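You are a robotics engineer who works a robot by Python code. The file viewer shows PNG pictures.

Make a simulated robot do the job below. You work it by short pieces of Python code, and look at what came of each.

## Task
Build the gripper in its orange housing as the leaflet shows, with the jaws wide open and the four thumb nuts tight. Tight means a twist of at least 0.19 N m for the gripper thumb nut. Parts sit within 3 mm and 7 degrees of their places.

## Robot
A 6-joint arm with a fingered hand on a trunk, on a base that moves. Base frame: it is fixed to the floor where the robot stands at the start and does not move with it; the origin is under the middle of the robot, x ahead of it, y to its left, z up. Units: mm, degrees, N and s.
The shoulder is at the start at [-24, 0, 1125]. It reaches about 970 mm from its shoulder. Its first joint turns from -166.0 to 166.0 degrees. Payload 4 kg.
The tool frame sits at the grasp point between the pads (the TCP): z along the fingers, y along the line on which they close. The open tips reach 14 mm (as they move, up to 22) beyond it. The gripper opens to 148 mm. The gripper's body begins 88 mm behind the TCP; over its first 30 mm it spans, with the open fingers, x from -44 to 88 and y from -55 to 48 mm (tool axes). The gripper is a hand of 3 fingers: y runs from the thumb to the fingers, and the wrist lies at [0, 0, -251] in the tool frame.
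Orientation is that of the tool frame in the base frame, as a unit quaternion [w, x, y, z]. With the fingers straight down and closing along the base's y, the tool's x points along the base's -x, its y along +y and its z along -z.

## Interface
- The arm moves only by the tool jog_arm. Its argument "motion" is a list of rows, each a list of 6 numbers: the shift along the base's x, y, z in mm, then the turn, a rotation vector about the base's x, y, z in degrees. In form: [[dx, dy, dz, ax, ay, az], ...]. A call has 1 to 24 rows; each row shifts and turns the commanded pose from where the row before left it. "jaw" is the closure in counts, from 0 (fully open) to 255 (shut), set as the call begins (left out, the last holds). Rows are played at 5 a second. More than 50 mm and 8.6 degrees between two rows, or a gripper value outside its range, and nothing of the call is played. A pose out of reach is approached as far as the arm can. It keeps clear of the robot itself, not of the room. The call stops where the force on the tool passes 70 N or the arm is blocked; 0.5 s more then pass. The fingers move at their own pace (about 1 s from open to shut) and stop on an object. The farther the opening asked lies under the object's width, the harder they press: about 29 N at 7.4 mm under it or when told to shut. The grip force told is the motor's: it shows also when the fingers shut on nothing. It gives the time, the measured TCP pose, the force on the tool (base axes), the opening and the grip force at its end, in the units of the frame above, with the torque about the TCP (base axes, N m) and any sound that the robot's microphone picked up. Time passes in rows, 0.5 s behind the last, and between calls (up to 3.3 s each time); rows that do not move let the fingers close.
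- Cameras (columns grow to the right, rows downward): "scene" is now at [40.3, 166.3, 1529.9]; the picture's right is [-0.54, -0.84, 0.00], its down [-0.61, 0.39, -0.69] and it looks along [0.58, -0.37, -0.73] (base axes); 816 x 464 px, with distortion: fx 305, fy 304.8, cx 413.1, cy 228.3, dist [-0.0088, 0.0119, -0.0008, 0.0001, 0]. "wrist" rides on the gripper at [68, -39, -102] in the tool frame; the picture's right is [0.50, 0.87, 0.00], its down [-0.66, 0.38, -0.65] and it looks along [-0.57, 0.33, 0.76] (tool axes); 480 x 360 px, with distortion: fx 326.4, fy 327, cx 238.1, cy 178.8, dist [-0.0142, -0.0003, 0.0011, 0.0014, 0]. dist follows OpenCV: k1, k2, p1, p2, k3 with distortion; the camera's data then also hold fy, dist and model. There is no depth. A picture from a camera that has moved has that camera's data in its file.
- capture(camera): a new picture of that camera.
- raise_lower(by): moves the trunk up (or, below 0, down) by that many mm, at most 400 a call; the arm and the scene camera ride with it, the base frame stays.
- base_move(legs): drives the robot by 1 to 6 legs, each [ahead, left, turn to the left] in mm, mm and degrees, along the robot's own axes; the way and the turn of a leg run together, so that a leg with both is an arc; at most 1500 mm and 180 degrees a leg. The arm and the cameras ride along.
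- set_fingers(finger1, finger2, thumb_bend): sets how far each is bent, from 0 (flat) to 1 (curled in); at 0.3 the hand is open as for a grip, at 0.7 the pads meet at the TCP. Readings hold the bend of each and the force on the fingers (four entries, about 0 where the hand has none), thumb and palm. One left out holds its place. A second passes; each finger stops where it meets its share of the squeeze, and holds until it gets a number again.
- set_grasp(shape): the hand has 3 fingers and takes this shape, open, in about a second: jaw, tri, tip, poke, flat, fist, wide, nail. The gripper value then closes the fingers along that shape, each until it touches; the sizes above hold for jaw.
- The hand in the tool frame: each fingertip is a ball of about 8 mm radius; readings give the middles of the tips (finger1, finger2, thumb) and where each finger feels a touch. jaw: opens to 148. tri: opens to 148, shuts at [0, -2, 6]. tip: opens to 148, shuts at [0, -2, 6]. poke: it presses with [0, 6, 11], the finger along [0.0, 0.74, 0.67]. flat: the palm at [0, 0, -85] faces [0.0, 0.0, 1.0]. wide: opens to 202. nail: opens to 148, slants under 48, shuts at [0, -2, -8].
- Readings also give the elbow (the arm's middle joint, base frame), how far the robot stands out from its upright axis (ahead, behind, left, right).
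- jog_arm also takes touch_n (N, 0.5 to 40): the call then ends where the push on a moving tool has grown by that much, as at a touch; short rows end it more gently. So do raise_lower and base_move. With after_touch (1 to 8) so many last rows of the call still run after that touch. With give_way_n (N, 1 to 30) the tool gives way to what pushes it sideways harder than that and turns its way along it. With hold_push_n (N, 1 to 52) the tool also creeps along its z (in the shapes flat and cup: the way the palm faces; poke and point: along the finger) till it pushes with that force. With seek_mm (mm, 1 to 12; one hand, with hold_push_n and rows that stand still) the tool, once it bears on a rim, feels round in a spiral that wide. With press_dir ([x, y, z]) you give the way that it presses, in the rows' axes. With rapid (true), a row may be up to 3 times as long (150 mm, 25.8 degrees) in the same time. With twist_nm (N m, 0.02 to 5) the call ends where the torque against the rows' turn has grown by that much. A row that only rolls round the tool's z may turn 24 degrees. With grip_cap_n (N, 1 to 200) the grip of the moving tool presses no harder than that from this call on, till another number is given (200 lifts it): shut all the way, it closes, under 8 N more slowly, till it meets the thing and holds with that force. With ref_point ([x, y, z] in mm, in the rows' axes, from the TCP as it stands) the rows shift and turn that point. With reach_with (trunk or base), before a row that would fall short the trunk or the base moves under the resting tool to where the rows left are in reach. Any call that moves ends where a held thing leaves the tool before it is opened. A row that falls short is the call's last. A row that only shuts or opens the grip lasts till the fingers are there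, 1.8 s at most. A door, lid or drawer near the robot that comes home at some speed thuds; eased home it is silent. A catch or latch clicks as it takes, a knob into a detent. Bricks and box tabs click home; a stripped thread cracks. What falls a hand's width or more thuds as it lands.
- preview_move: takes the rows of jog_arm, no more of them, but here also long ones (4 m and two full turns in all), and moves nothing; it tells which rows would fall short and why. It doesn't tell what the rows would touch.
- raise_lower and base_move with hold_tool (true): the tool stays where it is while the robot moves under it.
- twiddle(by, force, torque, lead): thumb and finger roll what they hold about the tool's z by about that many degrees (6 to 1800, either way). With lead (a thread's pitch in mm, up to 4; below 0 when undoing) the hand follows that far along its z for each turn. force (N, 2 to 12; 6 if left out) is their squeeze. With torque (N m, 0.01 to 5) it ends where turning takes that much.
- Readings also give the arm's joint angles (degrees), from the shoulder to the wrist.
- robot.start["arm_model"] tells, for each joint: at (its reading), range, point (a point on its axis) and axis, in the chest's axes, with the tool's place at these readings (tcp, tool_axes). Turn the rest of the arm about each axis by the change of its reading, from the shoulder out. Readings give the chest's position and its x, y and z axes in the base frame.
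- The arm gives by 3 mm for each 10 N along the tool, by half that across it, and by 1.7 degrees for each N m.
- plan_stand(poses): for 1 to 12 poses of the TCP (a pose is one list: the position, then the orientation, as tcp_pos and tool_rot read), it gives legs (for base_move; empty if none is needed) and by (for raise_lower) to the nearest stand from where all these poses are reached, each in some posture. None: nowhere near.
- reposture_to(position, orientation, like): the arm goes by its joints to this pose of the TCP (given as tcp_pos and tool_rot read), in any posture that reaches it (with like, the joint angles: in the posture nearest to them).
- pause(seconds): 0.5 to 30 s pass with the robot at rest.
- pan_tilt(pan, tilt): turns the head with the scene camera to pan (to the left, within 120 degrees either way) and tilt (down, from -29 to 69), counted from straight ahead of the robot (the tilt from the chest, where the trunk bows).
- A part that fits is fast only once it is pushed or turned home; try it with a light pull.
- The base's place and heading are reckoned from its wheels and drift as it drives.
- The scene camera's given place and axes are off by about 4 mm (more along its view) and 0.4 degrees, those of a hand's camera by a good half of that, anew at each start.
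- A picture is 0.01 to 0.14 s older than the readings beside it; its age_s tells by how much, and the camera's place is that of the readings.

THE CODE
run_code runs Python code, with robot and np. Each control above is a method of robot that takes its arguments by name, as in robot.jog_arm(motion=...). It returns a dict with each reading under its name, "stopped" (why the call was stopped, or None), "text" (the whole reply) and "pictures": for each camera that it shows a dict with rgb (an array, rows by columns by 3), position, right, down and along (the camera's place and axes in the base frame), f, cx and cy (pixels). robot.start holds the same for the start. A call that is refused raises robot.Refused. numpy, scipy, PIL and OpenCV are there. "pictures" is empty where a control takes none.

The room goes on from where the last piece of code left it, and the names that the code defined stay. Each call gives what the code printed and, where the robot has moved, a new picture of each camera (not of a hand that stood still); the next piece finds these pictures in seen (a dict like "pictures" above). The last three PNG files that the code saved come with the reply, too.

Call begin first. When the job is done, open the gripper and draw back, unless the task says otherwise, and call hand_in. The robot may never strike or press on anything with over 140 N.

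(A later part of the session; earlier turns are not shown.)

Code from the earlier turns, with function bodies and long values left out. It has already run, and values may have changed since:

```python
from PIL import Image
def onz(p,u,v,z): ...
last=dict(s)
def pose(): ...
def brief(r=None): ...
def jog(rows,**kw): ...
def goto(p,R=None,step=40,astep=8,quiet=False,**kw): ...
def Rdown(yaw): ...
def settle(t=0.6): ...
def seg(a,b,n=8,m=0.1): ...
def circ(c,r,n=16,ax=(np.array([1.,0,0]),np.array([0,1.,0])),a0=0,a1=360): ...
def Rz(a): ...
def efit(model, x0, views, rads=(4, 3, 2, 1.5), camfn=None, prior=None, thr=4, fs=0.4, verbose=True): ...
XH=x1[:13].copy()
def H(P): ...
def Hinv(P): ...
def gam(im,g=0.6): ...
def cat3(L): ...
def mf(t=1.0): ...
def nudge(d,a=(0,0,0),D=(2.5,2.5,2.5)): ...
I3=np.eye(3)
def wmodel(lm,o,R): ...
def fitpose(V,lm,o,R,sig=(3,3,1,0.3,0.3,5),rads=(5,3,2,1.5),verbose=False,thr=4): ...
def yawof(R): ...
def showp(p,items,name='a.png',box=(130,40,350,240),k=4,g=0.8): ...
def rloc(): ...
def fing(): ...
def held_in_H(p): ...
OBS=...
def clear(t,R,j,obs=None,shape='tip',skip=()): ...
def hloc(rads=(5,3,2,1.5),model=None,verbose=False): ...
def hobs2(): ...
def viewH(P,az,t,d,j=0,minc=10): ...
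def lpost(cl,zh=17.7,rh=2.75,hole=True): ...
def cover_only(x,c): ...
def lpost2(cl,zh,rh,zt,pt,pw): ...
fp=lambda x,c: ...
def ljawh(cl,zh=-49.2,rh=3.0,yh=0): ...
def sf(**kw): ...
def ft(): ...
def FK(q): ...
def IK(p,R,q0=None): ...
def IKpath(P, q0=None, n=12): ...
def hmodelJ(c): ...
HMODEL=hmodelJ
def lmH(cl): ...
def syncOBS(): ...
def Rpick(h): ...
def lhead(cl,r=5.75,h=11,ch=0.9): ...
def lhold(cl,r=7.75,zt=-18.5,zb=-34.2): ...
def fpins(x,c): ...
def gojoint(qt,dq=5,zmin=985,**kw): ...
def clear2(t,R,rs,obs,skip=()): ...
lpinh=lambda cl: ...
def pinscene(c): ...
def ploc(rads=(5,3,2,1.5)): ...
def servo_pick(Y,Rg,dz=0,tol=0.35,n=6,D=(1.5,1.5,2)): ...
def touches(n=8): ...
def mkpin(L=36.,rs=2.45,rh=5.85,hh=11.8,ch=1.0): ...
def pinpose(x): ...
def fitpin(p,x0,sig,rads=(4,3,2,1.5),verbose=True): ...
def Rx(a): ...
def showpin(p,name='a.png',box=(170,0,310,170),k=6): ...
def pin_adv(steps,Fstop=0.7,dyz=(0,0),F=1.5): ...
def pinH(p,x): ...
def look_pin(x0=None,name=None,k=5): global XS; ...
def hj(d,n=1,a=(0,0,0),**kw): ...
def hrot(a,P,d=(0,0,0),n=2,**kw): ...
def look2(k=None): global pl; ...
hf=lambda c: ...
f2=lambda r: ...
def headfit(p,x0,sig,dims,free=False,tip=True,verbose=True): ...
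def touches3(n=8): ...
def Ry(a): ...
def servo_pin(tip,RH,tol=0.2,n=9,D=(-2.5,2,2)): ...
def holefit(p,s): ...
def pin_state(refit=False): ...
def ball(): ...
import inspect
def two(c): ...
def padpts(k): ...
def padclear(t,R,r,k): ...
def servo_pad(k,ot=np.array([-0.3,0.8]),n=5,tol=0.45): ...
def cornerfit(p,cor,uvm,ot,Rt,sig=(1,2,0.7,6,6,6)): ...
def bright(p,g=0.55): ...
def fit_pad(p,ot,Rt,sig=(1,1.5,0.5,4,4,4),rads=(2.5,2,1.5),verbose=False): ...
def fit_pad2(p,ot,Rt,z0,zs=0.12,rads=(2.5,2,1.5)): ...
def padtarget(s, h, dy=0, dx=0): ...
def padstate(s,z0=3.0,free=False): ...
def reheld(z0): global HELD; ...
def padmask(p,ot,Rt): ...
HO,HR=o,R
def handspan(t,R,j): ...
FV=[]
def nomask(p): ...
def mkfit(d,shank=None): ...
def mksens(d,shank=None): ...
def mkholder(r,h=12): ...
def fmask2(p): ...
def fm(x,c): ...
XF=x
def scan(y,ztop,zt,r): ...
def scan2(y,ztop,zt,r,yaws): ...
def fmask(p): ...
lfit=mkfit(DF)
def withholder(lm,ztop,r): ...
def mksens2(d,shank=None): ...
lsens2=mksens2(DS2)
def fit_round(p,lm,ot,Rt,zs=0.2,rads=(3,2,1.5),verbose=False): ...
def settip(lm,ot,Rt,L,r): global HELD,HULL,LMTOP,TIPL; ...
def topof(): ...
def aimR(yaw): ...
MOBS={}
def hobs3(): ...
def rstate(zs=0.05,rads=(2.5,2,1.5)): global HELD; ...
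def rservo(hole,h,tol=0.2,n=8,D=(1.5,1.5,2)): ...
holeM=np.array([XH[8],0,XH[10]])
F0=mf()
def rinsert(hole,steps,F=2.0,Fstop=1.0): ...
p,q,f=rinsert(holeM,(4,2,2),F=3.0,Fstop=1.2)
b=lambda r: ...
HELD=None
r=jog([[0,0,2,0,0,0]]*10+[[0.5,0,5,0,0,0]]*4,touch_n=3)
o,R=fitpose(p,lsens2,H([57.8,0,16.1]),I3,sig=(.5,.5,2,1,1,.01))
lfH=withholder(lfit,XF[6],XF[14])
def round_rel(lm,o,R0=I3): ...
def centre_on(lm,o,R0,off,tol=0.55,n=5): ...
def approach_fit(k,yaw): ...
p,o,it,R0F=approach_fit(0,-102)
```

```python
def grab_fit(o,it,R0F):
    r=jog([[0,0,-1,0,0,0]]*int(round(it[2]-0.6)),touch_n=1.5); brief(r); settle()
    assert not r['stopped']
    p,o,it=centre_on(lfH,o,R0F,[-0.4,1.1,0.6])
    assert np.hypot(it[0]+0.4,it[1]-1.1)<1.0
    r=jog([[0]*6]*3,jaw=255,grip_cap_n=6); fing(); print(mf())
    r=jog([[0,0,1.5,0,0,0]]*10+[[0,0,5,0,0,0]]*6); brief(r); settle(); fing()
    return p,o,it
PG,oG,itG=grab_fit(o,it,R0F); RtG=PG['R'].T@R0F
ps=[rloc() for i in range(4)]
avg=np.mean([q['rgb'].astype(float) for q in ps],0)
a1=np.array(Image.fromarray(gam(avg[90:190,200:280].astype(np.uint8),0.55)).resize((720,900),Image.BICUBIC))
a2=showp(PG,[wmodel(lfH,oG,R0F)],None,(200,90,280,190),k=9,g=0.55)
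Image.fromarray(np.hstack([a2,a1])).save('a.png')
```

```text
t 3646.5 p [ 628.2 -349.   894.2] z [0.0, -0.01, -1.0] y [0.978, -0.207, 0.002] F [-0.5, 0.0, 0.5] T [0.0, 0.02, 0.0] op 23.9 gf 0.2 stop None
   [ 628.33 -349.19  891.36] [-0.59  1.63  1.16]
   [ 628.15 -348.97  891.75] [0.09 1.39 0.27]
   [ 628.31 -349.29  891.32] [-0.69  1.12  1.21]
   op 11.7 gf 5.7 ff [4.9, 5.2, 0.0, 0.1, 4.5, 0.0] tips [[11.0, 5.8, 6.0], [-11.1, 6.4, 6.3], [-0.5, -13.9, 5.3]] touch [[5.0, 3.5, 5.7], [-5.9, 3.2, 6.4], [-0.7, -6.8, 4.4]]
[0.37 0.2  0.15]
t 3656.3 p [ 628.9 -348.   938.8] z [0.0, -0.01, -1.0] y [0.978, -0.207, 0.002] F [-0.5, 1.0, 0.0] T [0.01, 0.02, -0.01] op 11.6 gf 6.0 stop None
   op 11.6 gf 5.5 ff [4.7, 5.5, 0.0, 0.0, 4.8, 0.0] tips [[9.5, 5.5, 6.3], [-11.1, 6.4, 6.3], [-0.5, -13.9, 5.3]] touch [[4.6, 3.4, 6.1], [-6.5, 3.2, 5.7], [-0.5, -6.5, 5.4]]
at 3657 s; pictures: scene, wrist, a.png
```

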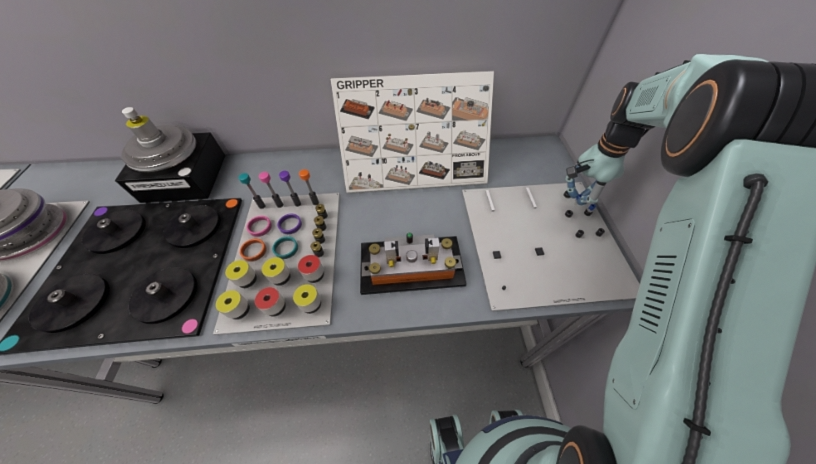

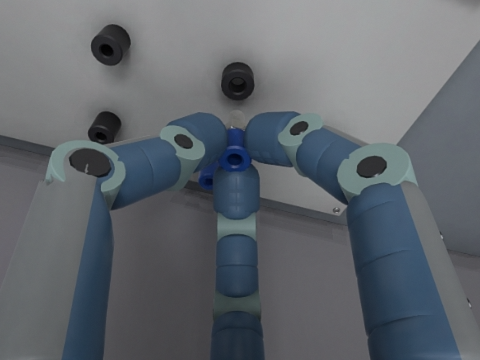

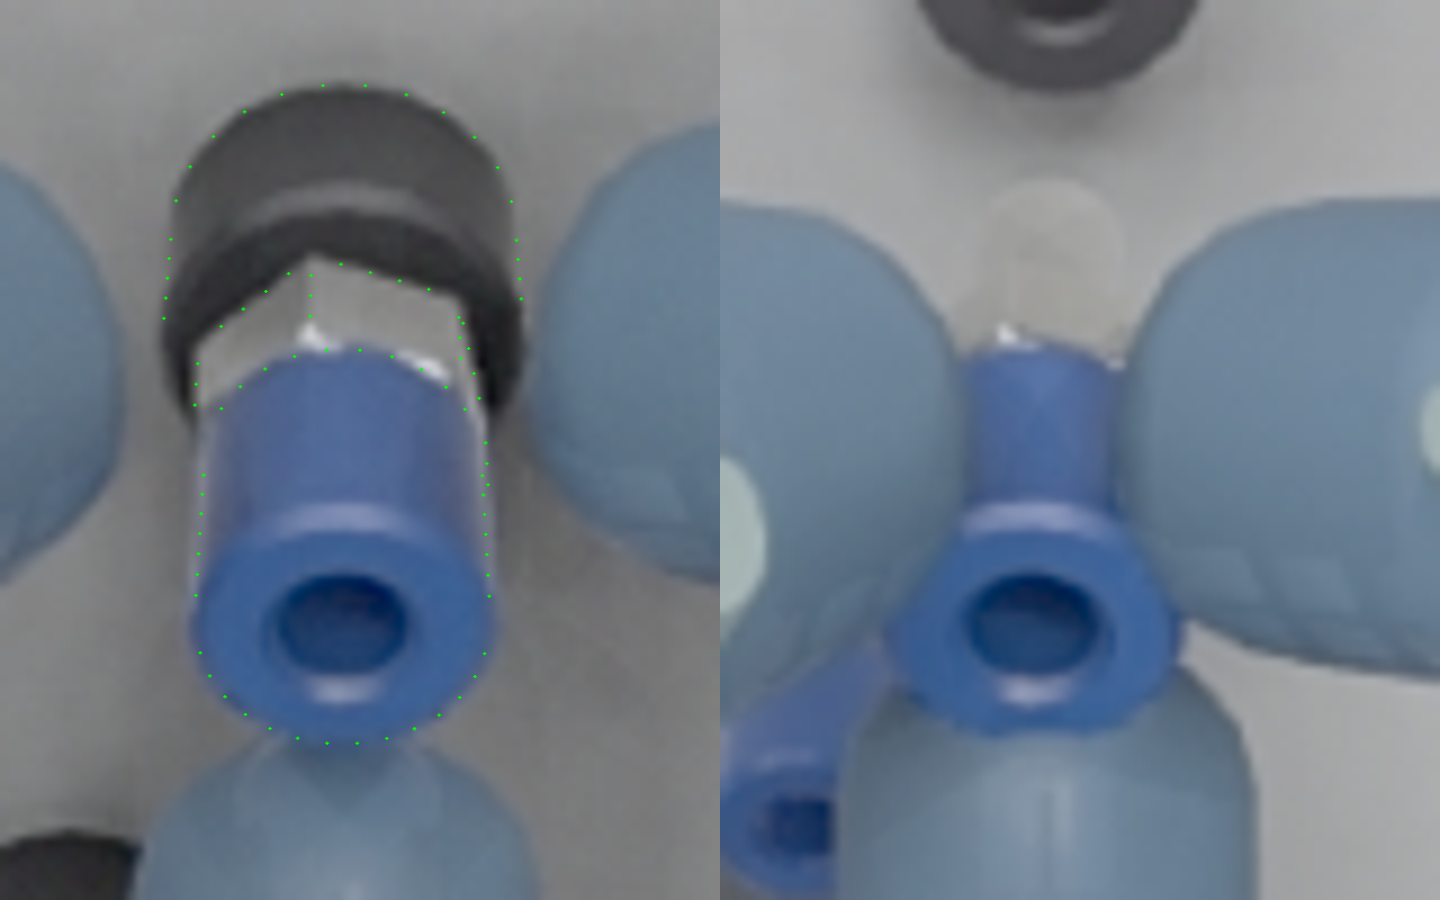

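```python
jog([[0,0,-4,0,0,0]]*4); settle()
def mkfit2(d,shank=None,hexon=True):
    rbo,zbo,hb,hh=d[:4]; rb=6.71; rh=7.55
    def lm(cl):
        a=np.degrees(np.arctan2(cl[1],cl[0]))
        L=[circ([0,0,zbo],rbo,18,a0=a-110,a1=a+110),circ([0,0,-hb],rb,10,a0=a-28,a1=a+28)]
        L=[(l[0],l[1],np.ones(len(l[0]),bool)) for l in L]
        if hexon:
            C=[np.array([rh*np.cos(t),rh*np.sin(t),0]) for t in np.radians(np.arange(7)*60)]; u=cl[:2]/np.linalg.norm(cl[:2])
            for i in range(6):
                s=seg(C[i]-[0,0,hb+hh],C[i+1]-[0,0,hb+hh],7,0.12); lat=abs(s[0][:,0]*u[1]-s[0][:,1]*u[0])
                L.append((s[0],s[1],(s[0][:,:2]@u>2)&(lat<5.6)&((lat>4.2)|(shank is None))))
        if shank: s=circ([0,0,-shank[1]],shank[0],16,a0=a-85,a1=a+85); L.append((s[0],s[1],np.ones(16,bool)))
        return cat3(L)
    return lm
q=dict(PG); q['mask']=np.zeros_like(PG['mask'])
DF2=efit(lambda x,c: wmodel(mkfit2(x),oG,R0F)(c),[2.9,-0.5,13.3,7.2],[q],rads=(3,2,1.5)); print(DF2)
ps=[rloc() for i in range(4)]
for p in ps:
    q,o2,R2,f=fit_round(p,mkfit2(DF2,(3.85,34.0)),itG,RtG,rads=(4,3,2,1.5)); print(o2,R2[:,2].round(3).tolist(),'tip',o2-R2[:,2]*34)
for p in ps[:2]:
    q,o3,R3,f3=fit_round(p,mkfit2(DF2),o2,R2,rads=(2,1.5)); print(' noshank',o3,R3[:,2].round(3).tolist(),'tip',o3-R3[:,2]*34)
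SH=efit(lambda x,c: wmodel(mkfit2(DF2,tuple(x)),q['t']+q['R']@o2,q['R']@R2)(c),[3.85,34],[q],rads=(3,2,1.5),thr=3); print(SH)
a1=showp(q,[f],None,(200,90,280,190),k=9,g=0.55); q0=dict(PG); q0['mask']=q['mask']
a2=showp(q0,[wmodel(mkfit2(DF2),oG,R0F)],None,(200,90,280,190),k=9,g=0.55)
Image.fromarray(np.hstack([a2,a1])).save('a.png')
```

```text
med|res| [0.11] n [40]
[ 3.01 -1.02 13.44  6.97]
[-1.06 -0.12  1.17] [0.004, 0.004, -1.0] tip [-1.22 -0.24 35.17]
[-1.07 -0.1   1.18] [0.004, 0.004, -1.0] tip [-1.22 -0.24 35.18]
[-1.07 -0.12  1.18] [0.005, 0.004, -1.0] tip [-1.22 -0.25 35.18]
[-1.05 -0.1   1.18] [0.005, 0.004, -1.0] tip [-1.22 -0.25 35.18]
 noshank [-1.04 -0.13  1.15] [0.01, 0.009, -1.0] tip [-1.37 -0.45 35.14]
 noshank [-1.04 -0.11  1.15] [0.011, 0.011, -1.0] tip [-1.41 -0.48 35.15]
  med|res| [0.13] n [47]
[ 3.88 33.92]
at 3659 s; pictures: scene, wrist, a.png
```

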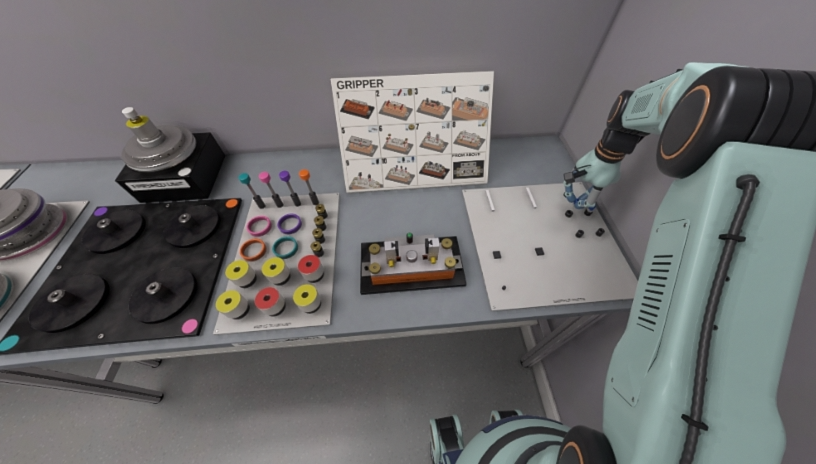

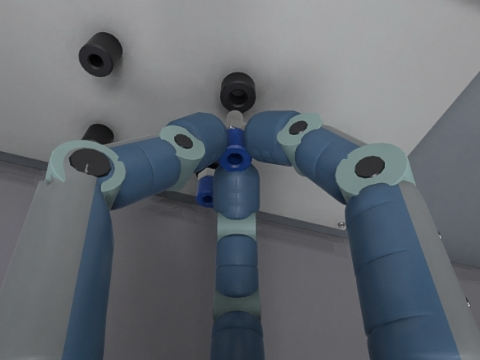

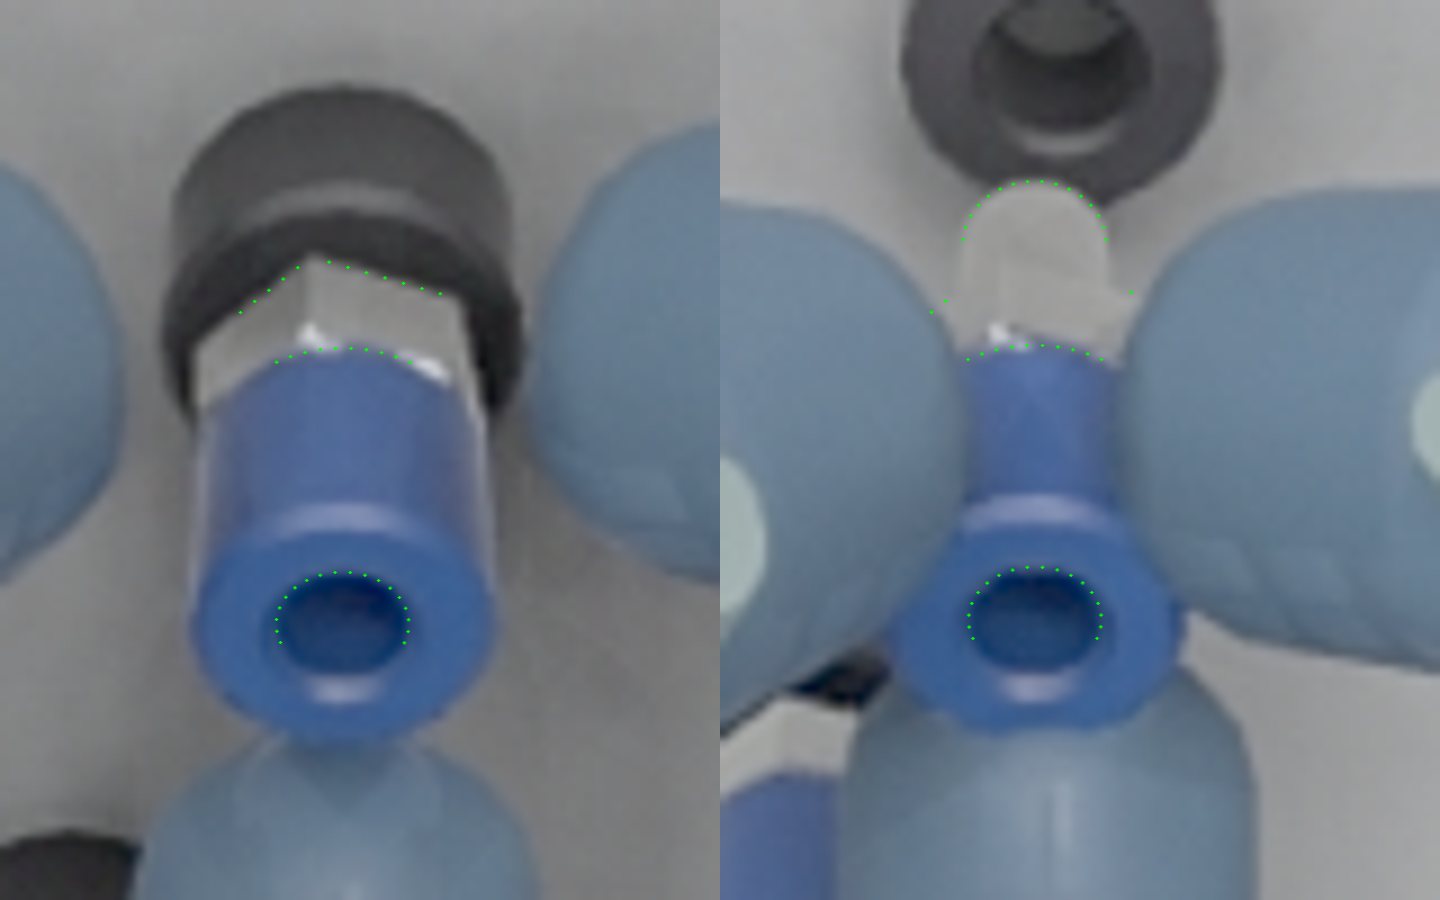

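```python
lfit3=mkfit2(DF2,(3.88,33.92))
settip(lfit3,o2,R2,34.0,7.6)
def carry_fit(hole,yaw):
    Rg=aimR(yaw); tg=H(hole+[0,0,12])-Rg@HELD[1]; print(tg,Rg[:,2],min(clear2(tg+[0,0,z],Rg,(13.5,)*3,hobs3()) for z in range(0,90,5)))
    p0,_=pose(); goto([p0[0],p0[1]+10,975],None,step=15,quiet=True); goto([p0[0],p0[1]+60,1030],None,step=25,quiet=True)
    goto([tg[0]+15,tg[1],1030],Rg,step=35,quiet=True)
    goto(tg+[5,0,25],Rg,step=15,quiet=True); goto(tg,Rg,step=6,touch_n=3); settle(); fing()
holeL=np.array([XH[8],XH[9],XH[10]]); holeR=holeL*[1,-1,1]
carry_fit(holeL,-162)
p,q,f=rstate(rads=(4,2.5,1.5)); print(topof(),HELD[2][:,2],held_in_H(p)[0]-holeL, yawof(held_in_H(p)[1]))
q1=dict(p); q1['mask']=p['mask2']
showp(q1,[HMODEL],'a.png',(40,0,440,260),k=3,g=0.7)
showp(q,[f,lambda c:cat3([circ(H(holeL),XH[12],24)])],'b.png',(200,70,280,190),k=9,g=0.55)
```

```text
[561.51 141.67 939.5 ] [ 0.01 -0.   -1.  ] (13.2, 'pad1', 37)
t 3666.6 p [562.8 140.9 939.5] z [0.006, -0.001, -1.0] y [0.306, -0.952, 0.003] F [0.8, -0.2, 0.2] T [0.02, 0.04, 0.02] op 11.1 gf 5.3 stop None
   op 11.1 gf 5.8 ff [4.6, 5.4, 0.0, 0.1, 4.8, 0.0] tips [[10.3, 6.0, 5.9], [-11.1, 6.4, 6.3], [-0.5, -13.9, 5.3]] touch [[5.2, 3.6, 6.0], [-5.9, 3.2, 5.3], [-1.1, -6.6, 5.0]]
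[-1.27 -0.18  1.18] [ 0.    0.01 -1.  ] [-0.1   0.27 11.92] -60.04448175311942
at 3667 s; pictures: scene, wrist, a.png, b.png
```

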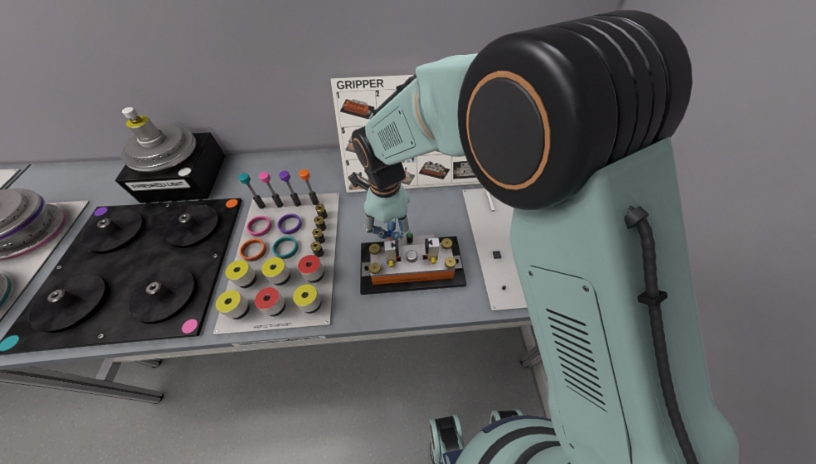

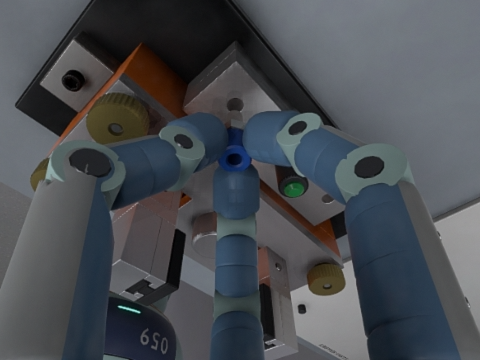

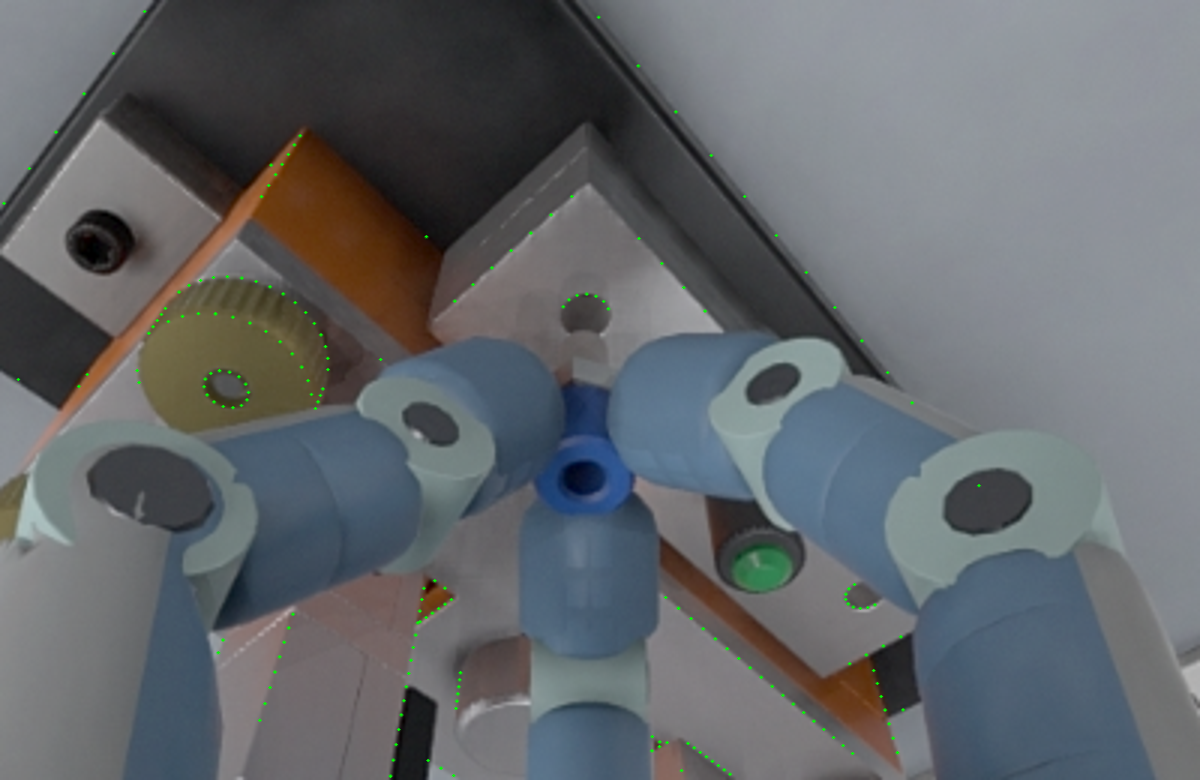

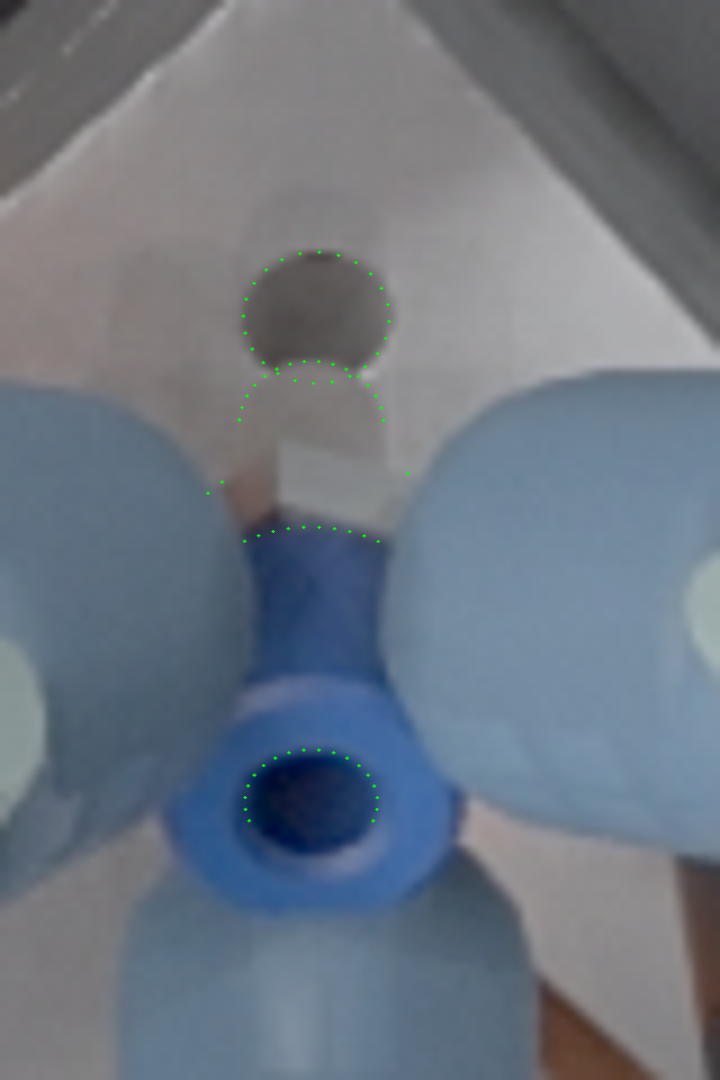

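```python
def lfit4(cl):
    a=np.degrees(np.arctan2(cl[1],cl[0]))
    return cat3([circ([0,0,DF2[1]],DF2[0],18,a0=a-110,a1=a+110),circ([0,0,-33.92],3.88,16,a0=a-70,a1=a+70)])
def lfit5(cl):
    a=np.degrees(np.arctan2(cl[1],cl[0]))
    return cat3([circ([0,0,DF2[1]],DF2[0],18,a0=a-110,a1=a+110)])
LMTOP=lfit4
p,q,f,e=rservo(holeL,4.0,tol=0.2)
showp(q,[f,lambda c:cat3([circ(H(holeL),XH[12],24)])],'b.png',(200,70,280,190),k=9,g=0.55)
```

```text
tip err [ 0.08 -0.24 -7.93] tilt [-0.29  0.15] top in tool [-1.29 -0.12  1.18]
  tip err [-0.11  0.   -0.16] tilt [-0.3   0.06] top in tool [-1.39 -0.21  1.18]
at 3669 s; pictures: scene, wrist, b.png
```

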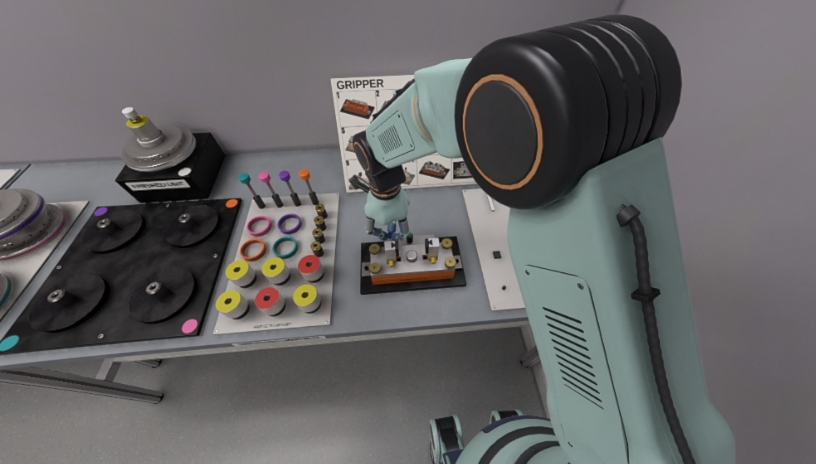

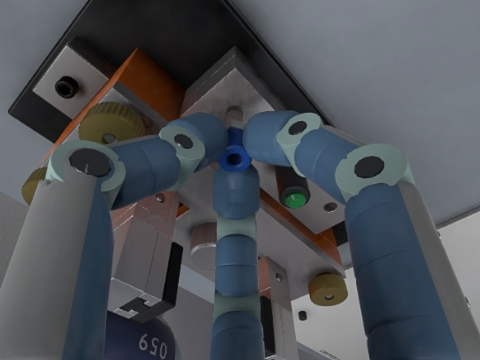

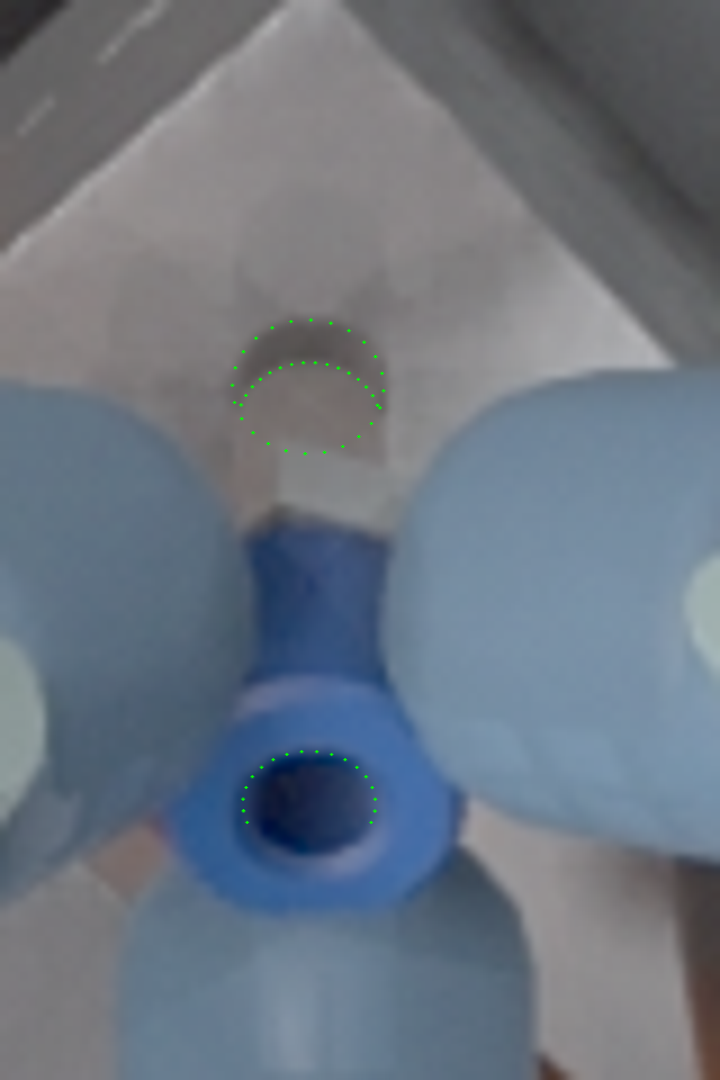

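```python
F0=mf(); LMTOP=lfit5
p,q,f=rinsert(holeL,(7,),F=2.5)
showp(q,[f,lambda c:cat3([circ(H(holeL),XH[12],24)])],'b.png',(200,70,280,190),k=9,g=0.55)
```

```text
tip [-0.56  2.52 -2.49] tilt [-4.12 -1.31] F [-0.21  0.27  0.16] top in tool [-1.35 -0.42  1.18] [4.8, 5.6, 5.0]
at 3672 s; pictures: scene, wrist, b.png
```

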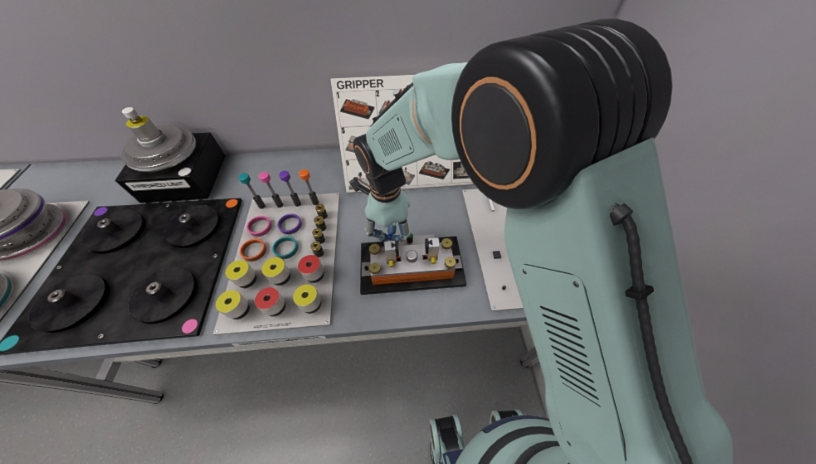

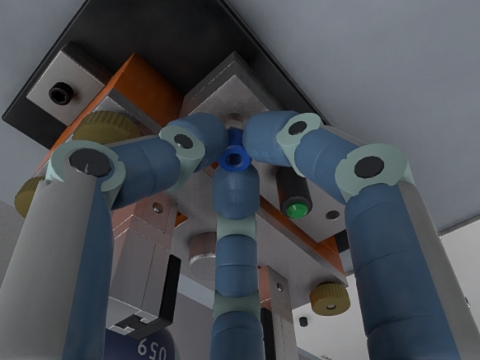

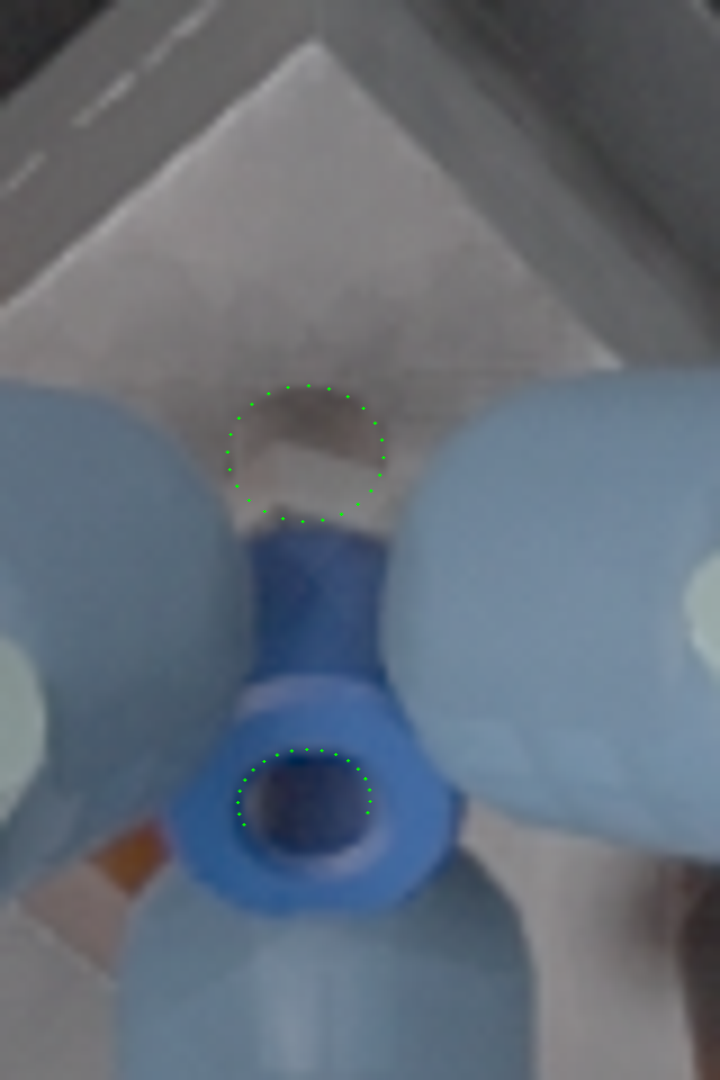

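```python
settip(lfit3,np.array([-1.35,-0.2,1.18]),R2,34.0,7.6)
def rinsert2(hole,steps,F=2.5,Fstop=1.0):
    for n in steps:
        r=jog([[0,0,-1,0,0,0]]*n,touch_n=F); Fm=mf()-F0; p=hloc(); tip,RH=held_in_H(p)
        print('  tip',tip-hole,'F',Fm,[last['finger forces'][i] for i in (0,1,4)],clear2(p['t'],p['R'],(13,13,13),hobs3()),clear2(p['t'],p['R'],(17,17,17),hobs3()))
        if r['stopped'] or Fm[2]>Fstop: break
    return p
p=rinsert2(holeL,(3,3))
Image.fromarray(gam(p['rgb'][60:220,80:320],0.55)).resize((1200,800),Image.BICUBIC).save('a.png')
```

```text
tip [ 0.2  -0.07 -5.88] F [-0.31  0.38  0.21] [4.7, 5.7, 5.0] (7.0, 'nut0', 55) (5.0, 'body', 25)
  tip [-0.07 -0.09 -8.76] F [-0.31  0.28  0.05] [4.5, 5.4, 5.1] (5.2, 'body', 26) (3.1, 'body', 26)
at 3676 s; pictures: scene, wrist, a.png
```

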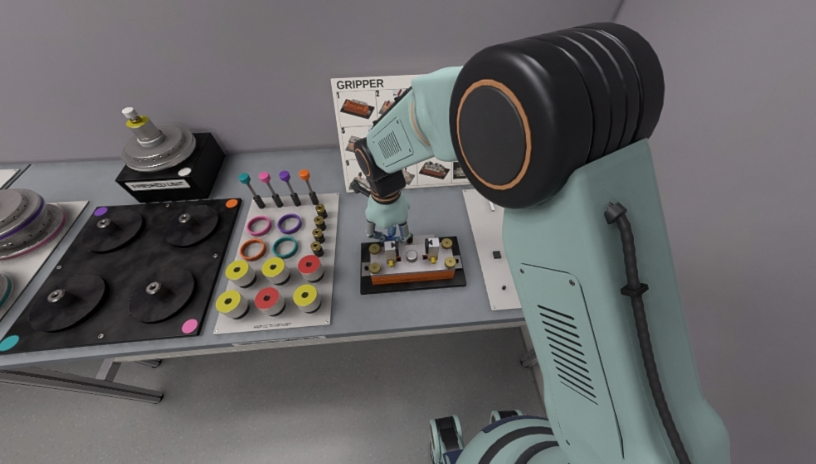

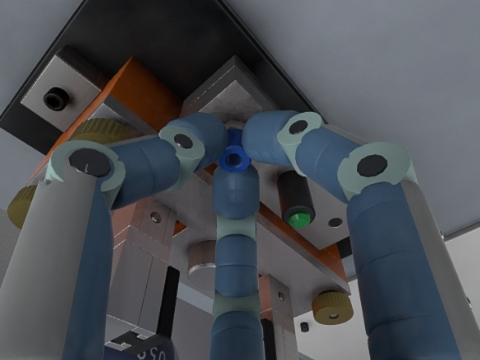

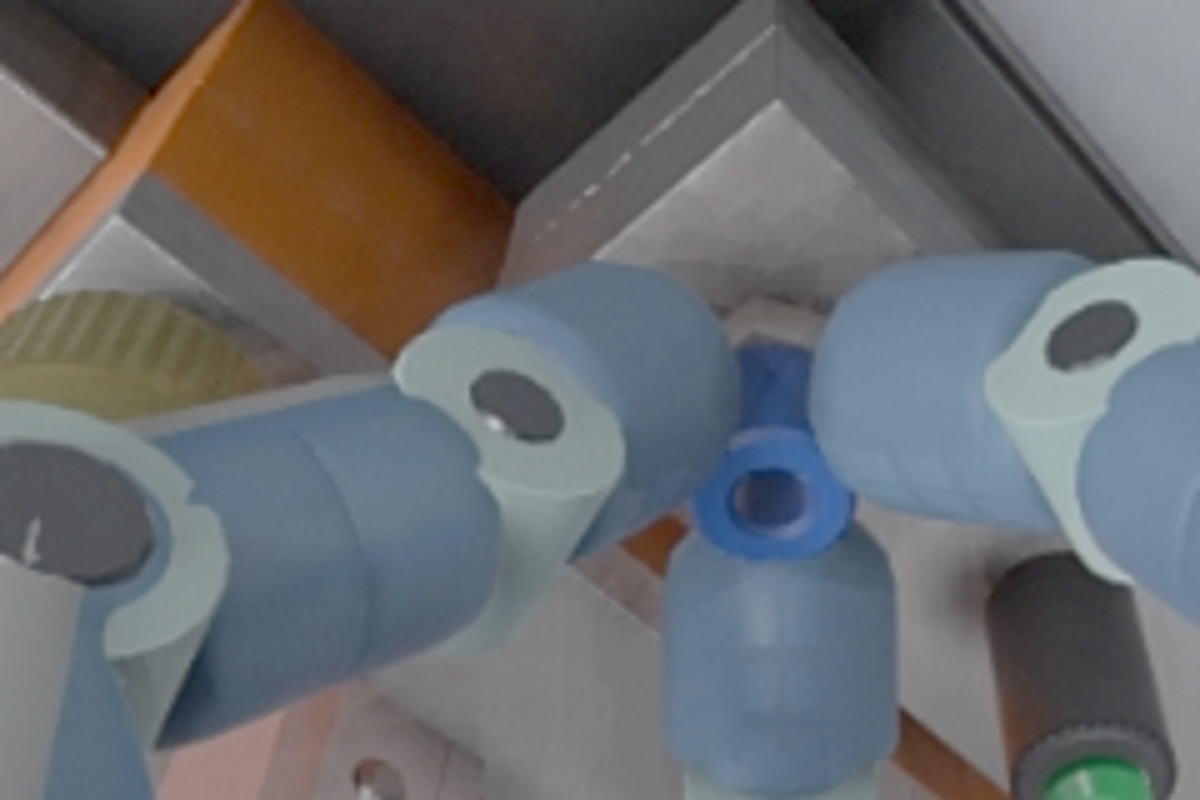

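```python
p=rinsert2(holeL,(2,))
sf(finger1=b(17),finger2=b(16.5),thumb_bend=b(16.5)); fing(); print(mf()-F0); HELD=None
r=jog([[0,0,2,0,0,0]]*10+[[0.5,0,5,0,0,0]]*3,touch_n=3); brief(r); settle()
p=hloc(); o,R=fitpose(p,lfit,H(holeL+[0,0,20.5]),HR,sig=(.5,.5,2,1,1,8)); print(Hinv(o)-holeL,R[:,2],yawof(HR.T@R))
showp(p,[wmodel(lfit,o,R)],'b.png',(190,40,290,150),k=8,g=0.6)
MOBS['blueL']=(44.86,7.5,10.6); OBS['blue1']=('c',XF[0],XF[1],9.3,870)
```

```text
tip [ -0.24  -0.02 -10.69] F [-0.31  0.31  0.44] [4.0, 5.5, 5.0] (4.0, 'body', 27) (1.7, 'body', 26)
   op 13.9 gf 0.0 ff [0.0, 0.0, 0.1, 0.0, 0.1, 0.0] tips [[14.1, 8.0, 6.0], [-15.0, 8.3, 6.1], [-0.6, -17.4, 5.8]] touch [[4.7, 2.5, 5.4], [-5.9, 3.3, 5.8], [-0.8, -6.5, 5.7]]
[0.13 0.17 0.5 ]
t 3683.0 p [564.  141.6 951.4] z [0.009, -0.003, -1.0] y [0.306, -0.952, 0.005] F [0.4, -0.2, -0.8] T [0.02, -0.01, -0.01] op 14.6 gf 0.1 stop None
[ 0.63  0.37 22.02] [0.01 0.01 1.  ] -0.2216768649393263
at 3684 s; pictures: scene, wrist, b.png
```

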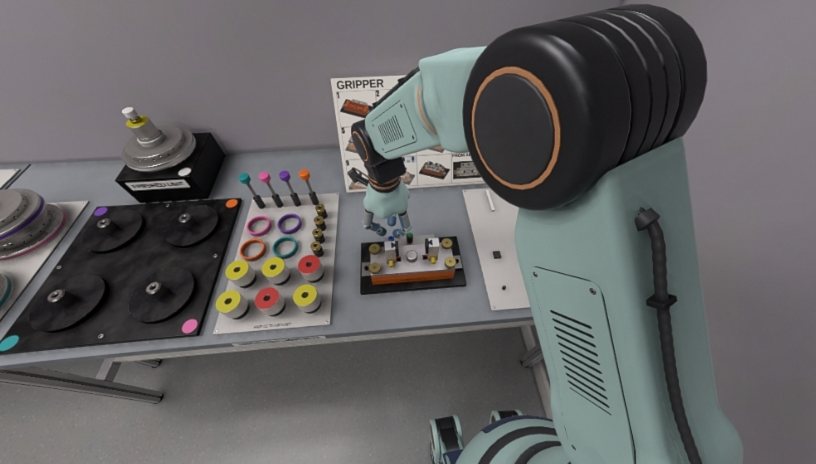

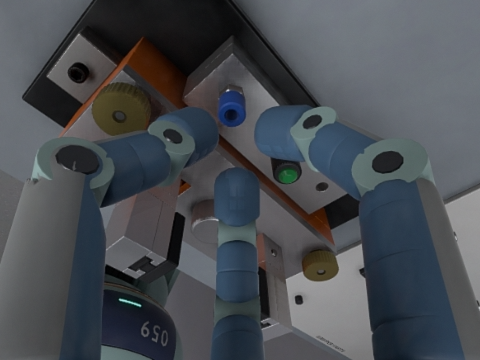

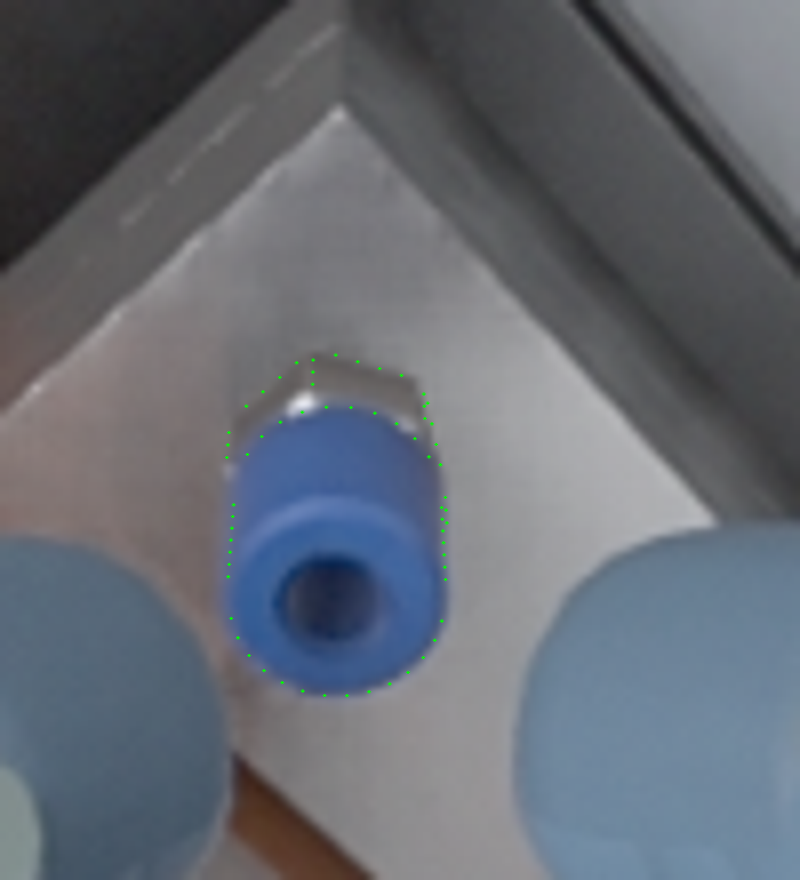

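```python
Rg=Rdown(-81); tg=np.r_[XF[2:4],XF[6]]-Rg@np.array([-0.4,1.0,0.8]); print(handspan(tg,Rg,216))
p=FV[3]; col=p['rgb'][185:235,150:160].astype(int).mean(1); print([(185+i,int(c[0]),int(c[2])) for i,c in enumerate(col)][8:36])
for v in (199,206,214): print(v,onz(p,np.array([[155,v]]),857.3) if 0 else '', end=' ')
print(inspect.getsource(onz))
```

```text
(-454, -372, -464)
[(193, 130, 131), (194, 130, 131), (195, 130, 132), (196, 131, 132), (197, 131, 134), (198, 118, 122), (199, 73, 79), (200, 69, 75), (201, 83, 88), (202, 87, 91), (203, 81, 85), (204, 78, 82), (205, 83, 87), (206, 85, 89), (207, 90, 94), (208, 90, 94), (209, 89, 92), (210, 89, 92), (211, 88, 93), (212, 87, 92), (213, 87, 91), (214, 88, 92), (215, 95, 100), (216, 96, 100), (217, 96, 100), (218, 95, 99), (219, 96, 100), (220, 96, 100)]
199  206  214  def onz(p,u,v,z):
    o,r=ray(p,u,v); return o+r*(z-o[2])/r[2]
at 3684 s; pictures: none, as the robot has not moved
```

```python
print([onz(FV[3],155,v,z) for v,z in [(198.3,857.3),(206,855),(214.5,855)]])
k=1; oF=np.r_[XF[2:4],XF[6]]; R0F=Rz(XF[17]); Rg=Rdown(-81); tg=oF-Rg@np.array([-0.4,1.0,0.8]); print(clear(tg,Rg,216,skip=('blue2',)))
p0,_=pose(); goto([p0[0]+10,p0[1],1030],None,quiet=True,step=20,jaw=216)
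goto([tg[0],tg[1]+50,1010],Rg,step=35,quiet=True); goto(tg+[0,25,50],Rg,step=20,quiet=True); settle()
r=goto(tg+[0,0,20],Rg,step=5,touch_n=4); settle()
p,o,it=centre_on(lfH,oF,R0F,[-0.4,1.0,19],tol=0.8,n=3)
showp(p,[wmodel(lfH,o,R0F)],'a.png',(160,30,320,220),k=5,g=0.6)
```

```text
[array([ 580.33, -436.02,  857.3 ]), array([ 576.2 , -453.54,  855.  ]), array([ 572.63, -469.95,  855.  ])]
(23.3, 'blue1')
t 3692.1 p [ 625.6 -403.2  912.9] z [0.003, 0.003, -1.0] y [0.989, 0.15, 0.003] F [-0.9, -0.5, 0.5] T [-0.01, -0.02, 0.05] op 23.4 gf 0.2 stop None
   [ 628.17 -404.41  891.36] [-0.79  1.78 20.11]
   [ 627.56 -405.    892.22] [-0.51  0.69 19.16]
at 3694 s; pictures: scene, wrist, a.png
```

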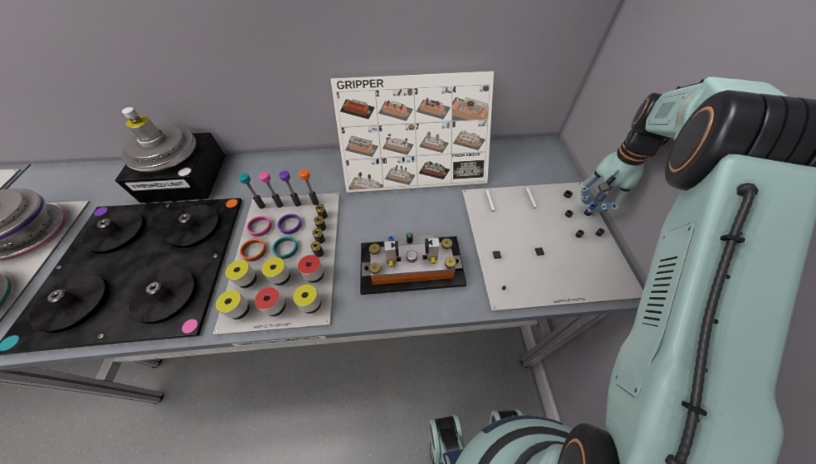

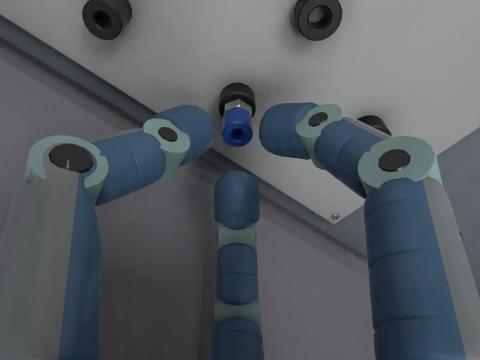

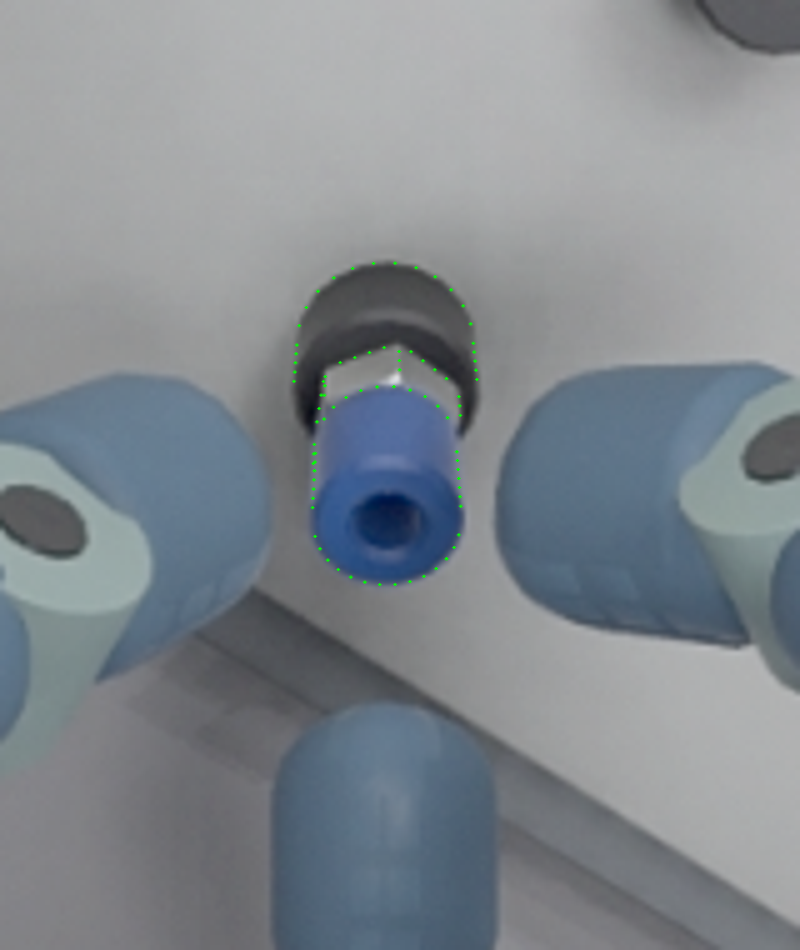

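```python
print(mf())
PG,oG,itG=grab_fit(o,it,R0F); RtG=PG['R'].T@R0F
jog([[0,0,-4,0,0,0]]*4); settle()
ps=[rloc() for i in range(4)]
for p in ps:
    q,o2,R2,f=fit_round(p,lfit3,itG,RtG,rads=(4,3,2,1.5)); print(o2,R2[:,2].round(3).tolist(),'tip',o2-R2[:,2]*34)
a1=showp(q,[f],None,(200,90,280,190),k=9,g=0.55); q0=dict(PG); q0['mask']=q['mask']
a2=showp(q0,[wmodel(mkfit2(DF2),oG,R0F)],None,(200,90,280,190),k=9,g=0.55)
Image.fromarray(np.hstack([a2,a1])).save('a.png')
```

```text
[-0.06  0.17 -0.02]
t 3699.3 p [ 628.8 -404.7  891.2] z [0.003, 0.003, -1.0] y [0.989, 0.15, 0.003] F [0.4, -0.6, 0.9] T [-0.02, -0.02, -0.02] op 23.4 gf 0.0 stop None
   [ 628.03 -404.4   891.08] [-0.28  0.91 -0.45]
   [ 627.53 -404.07  891.29] [-0.21  0.78  0.82]
   op 10.3 gf 6.5 ff [6.0, 4.9, 0.0, 0.1, 4.9, 0.0] tips [[11.2, 6.3, 5.6], [-10.7, 5.7, 5.4], [0.2, -12.5, 4.5]] touch [[6.3, 2.7, 6.2], [-4.9, 5.0, 6.2], [0.6, -6.1, 5.2]]
[-0.15 -0.18  0.22]
t 3707.4 p [ 626.8 -402.8  938.7] z [0.003, 0.003, -1.0] y [0.989, 0.15, 0.003] F [-0.7, -0.4, -0.1] T [-0.03, -0.02, 0.0] op 10.9 gf 5.5 stop None
   op 10.9 gf 6.2 ff [5.6, 4.3, 0.0, 0.0, 4.6, 0.0] tips [[12.1, 6.0, 4.8], [-11.1, 6.0, 4.8], [0.0, -11.8, 6.6]] touch [[5.9, 3.6, 4.8], [-5.1, 4.8, 4.9], [1.1, -6.2, 5.3]]
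[-0.2   1.47  0.75] [-0.02, -0.005, -1.0] tip [ 0.47  1.64 34.74]
[-0.18  1.47  0.74] [-0.02, -0.005, -1.0] tip [ 0.49  1.64 34.73]
[-0.19  1.48  0.74] [-0.02, -0.005, -1.0] tip [ 0.48  1.63 34.74]
[-0.19  1.48  0.74] [-0.02, -0.005, -1.0] tip [ 0.48  1.63 34.74]
at 3710 s; pictures: scene, wrist, a.png
```

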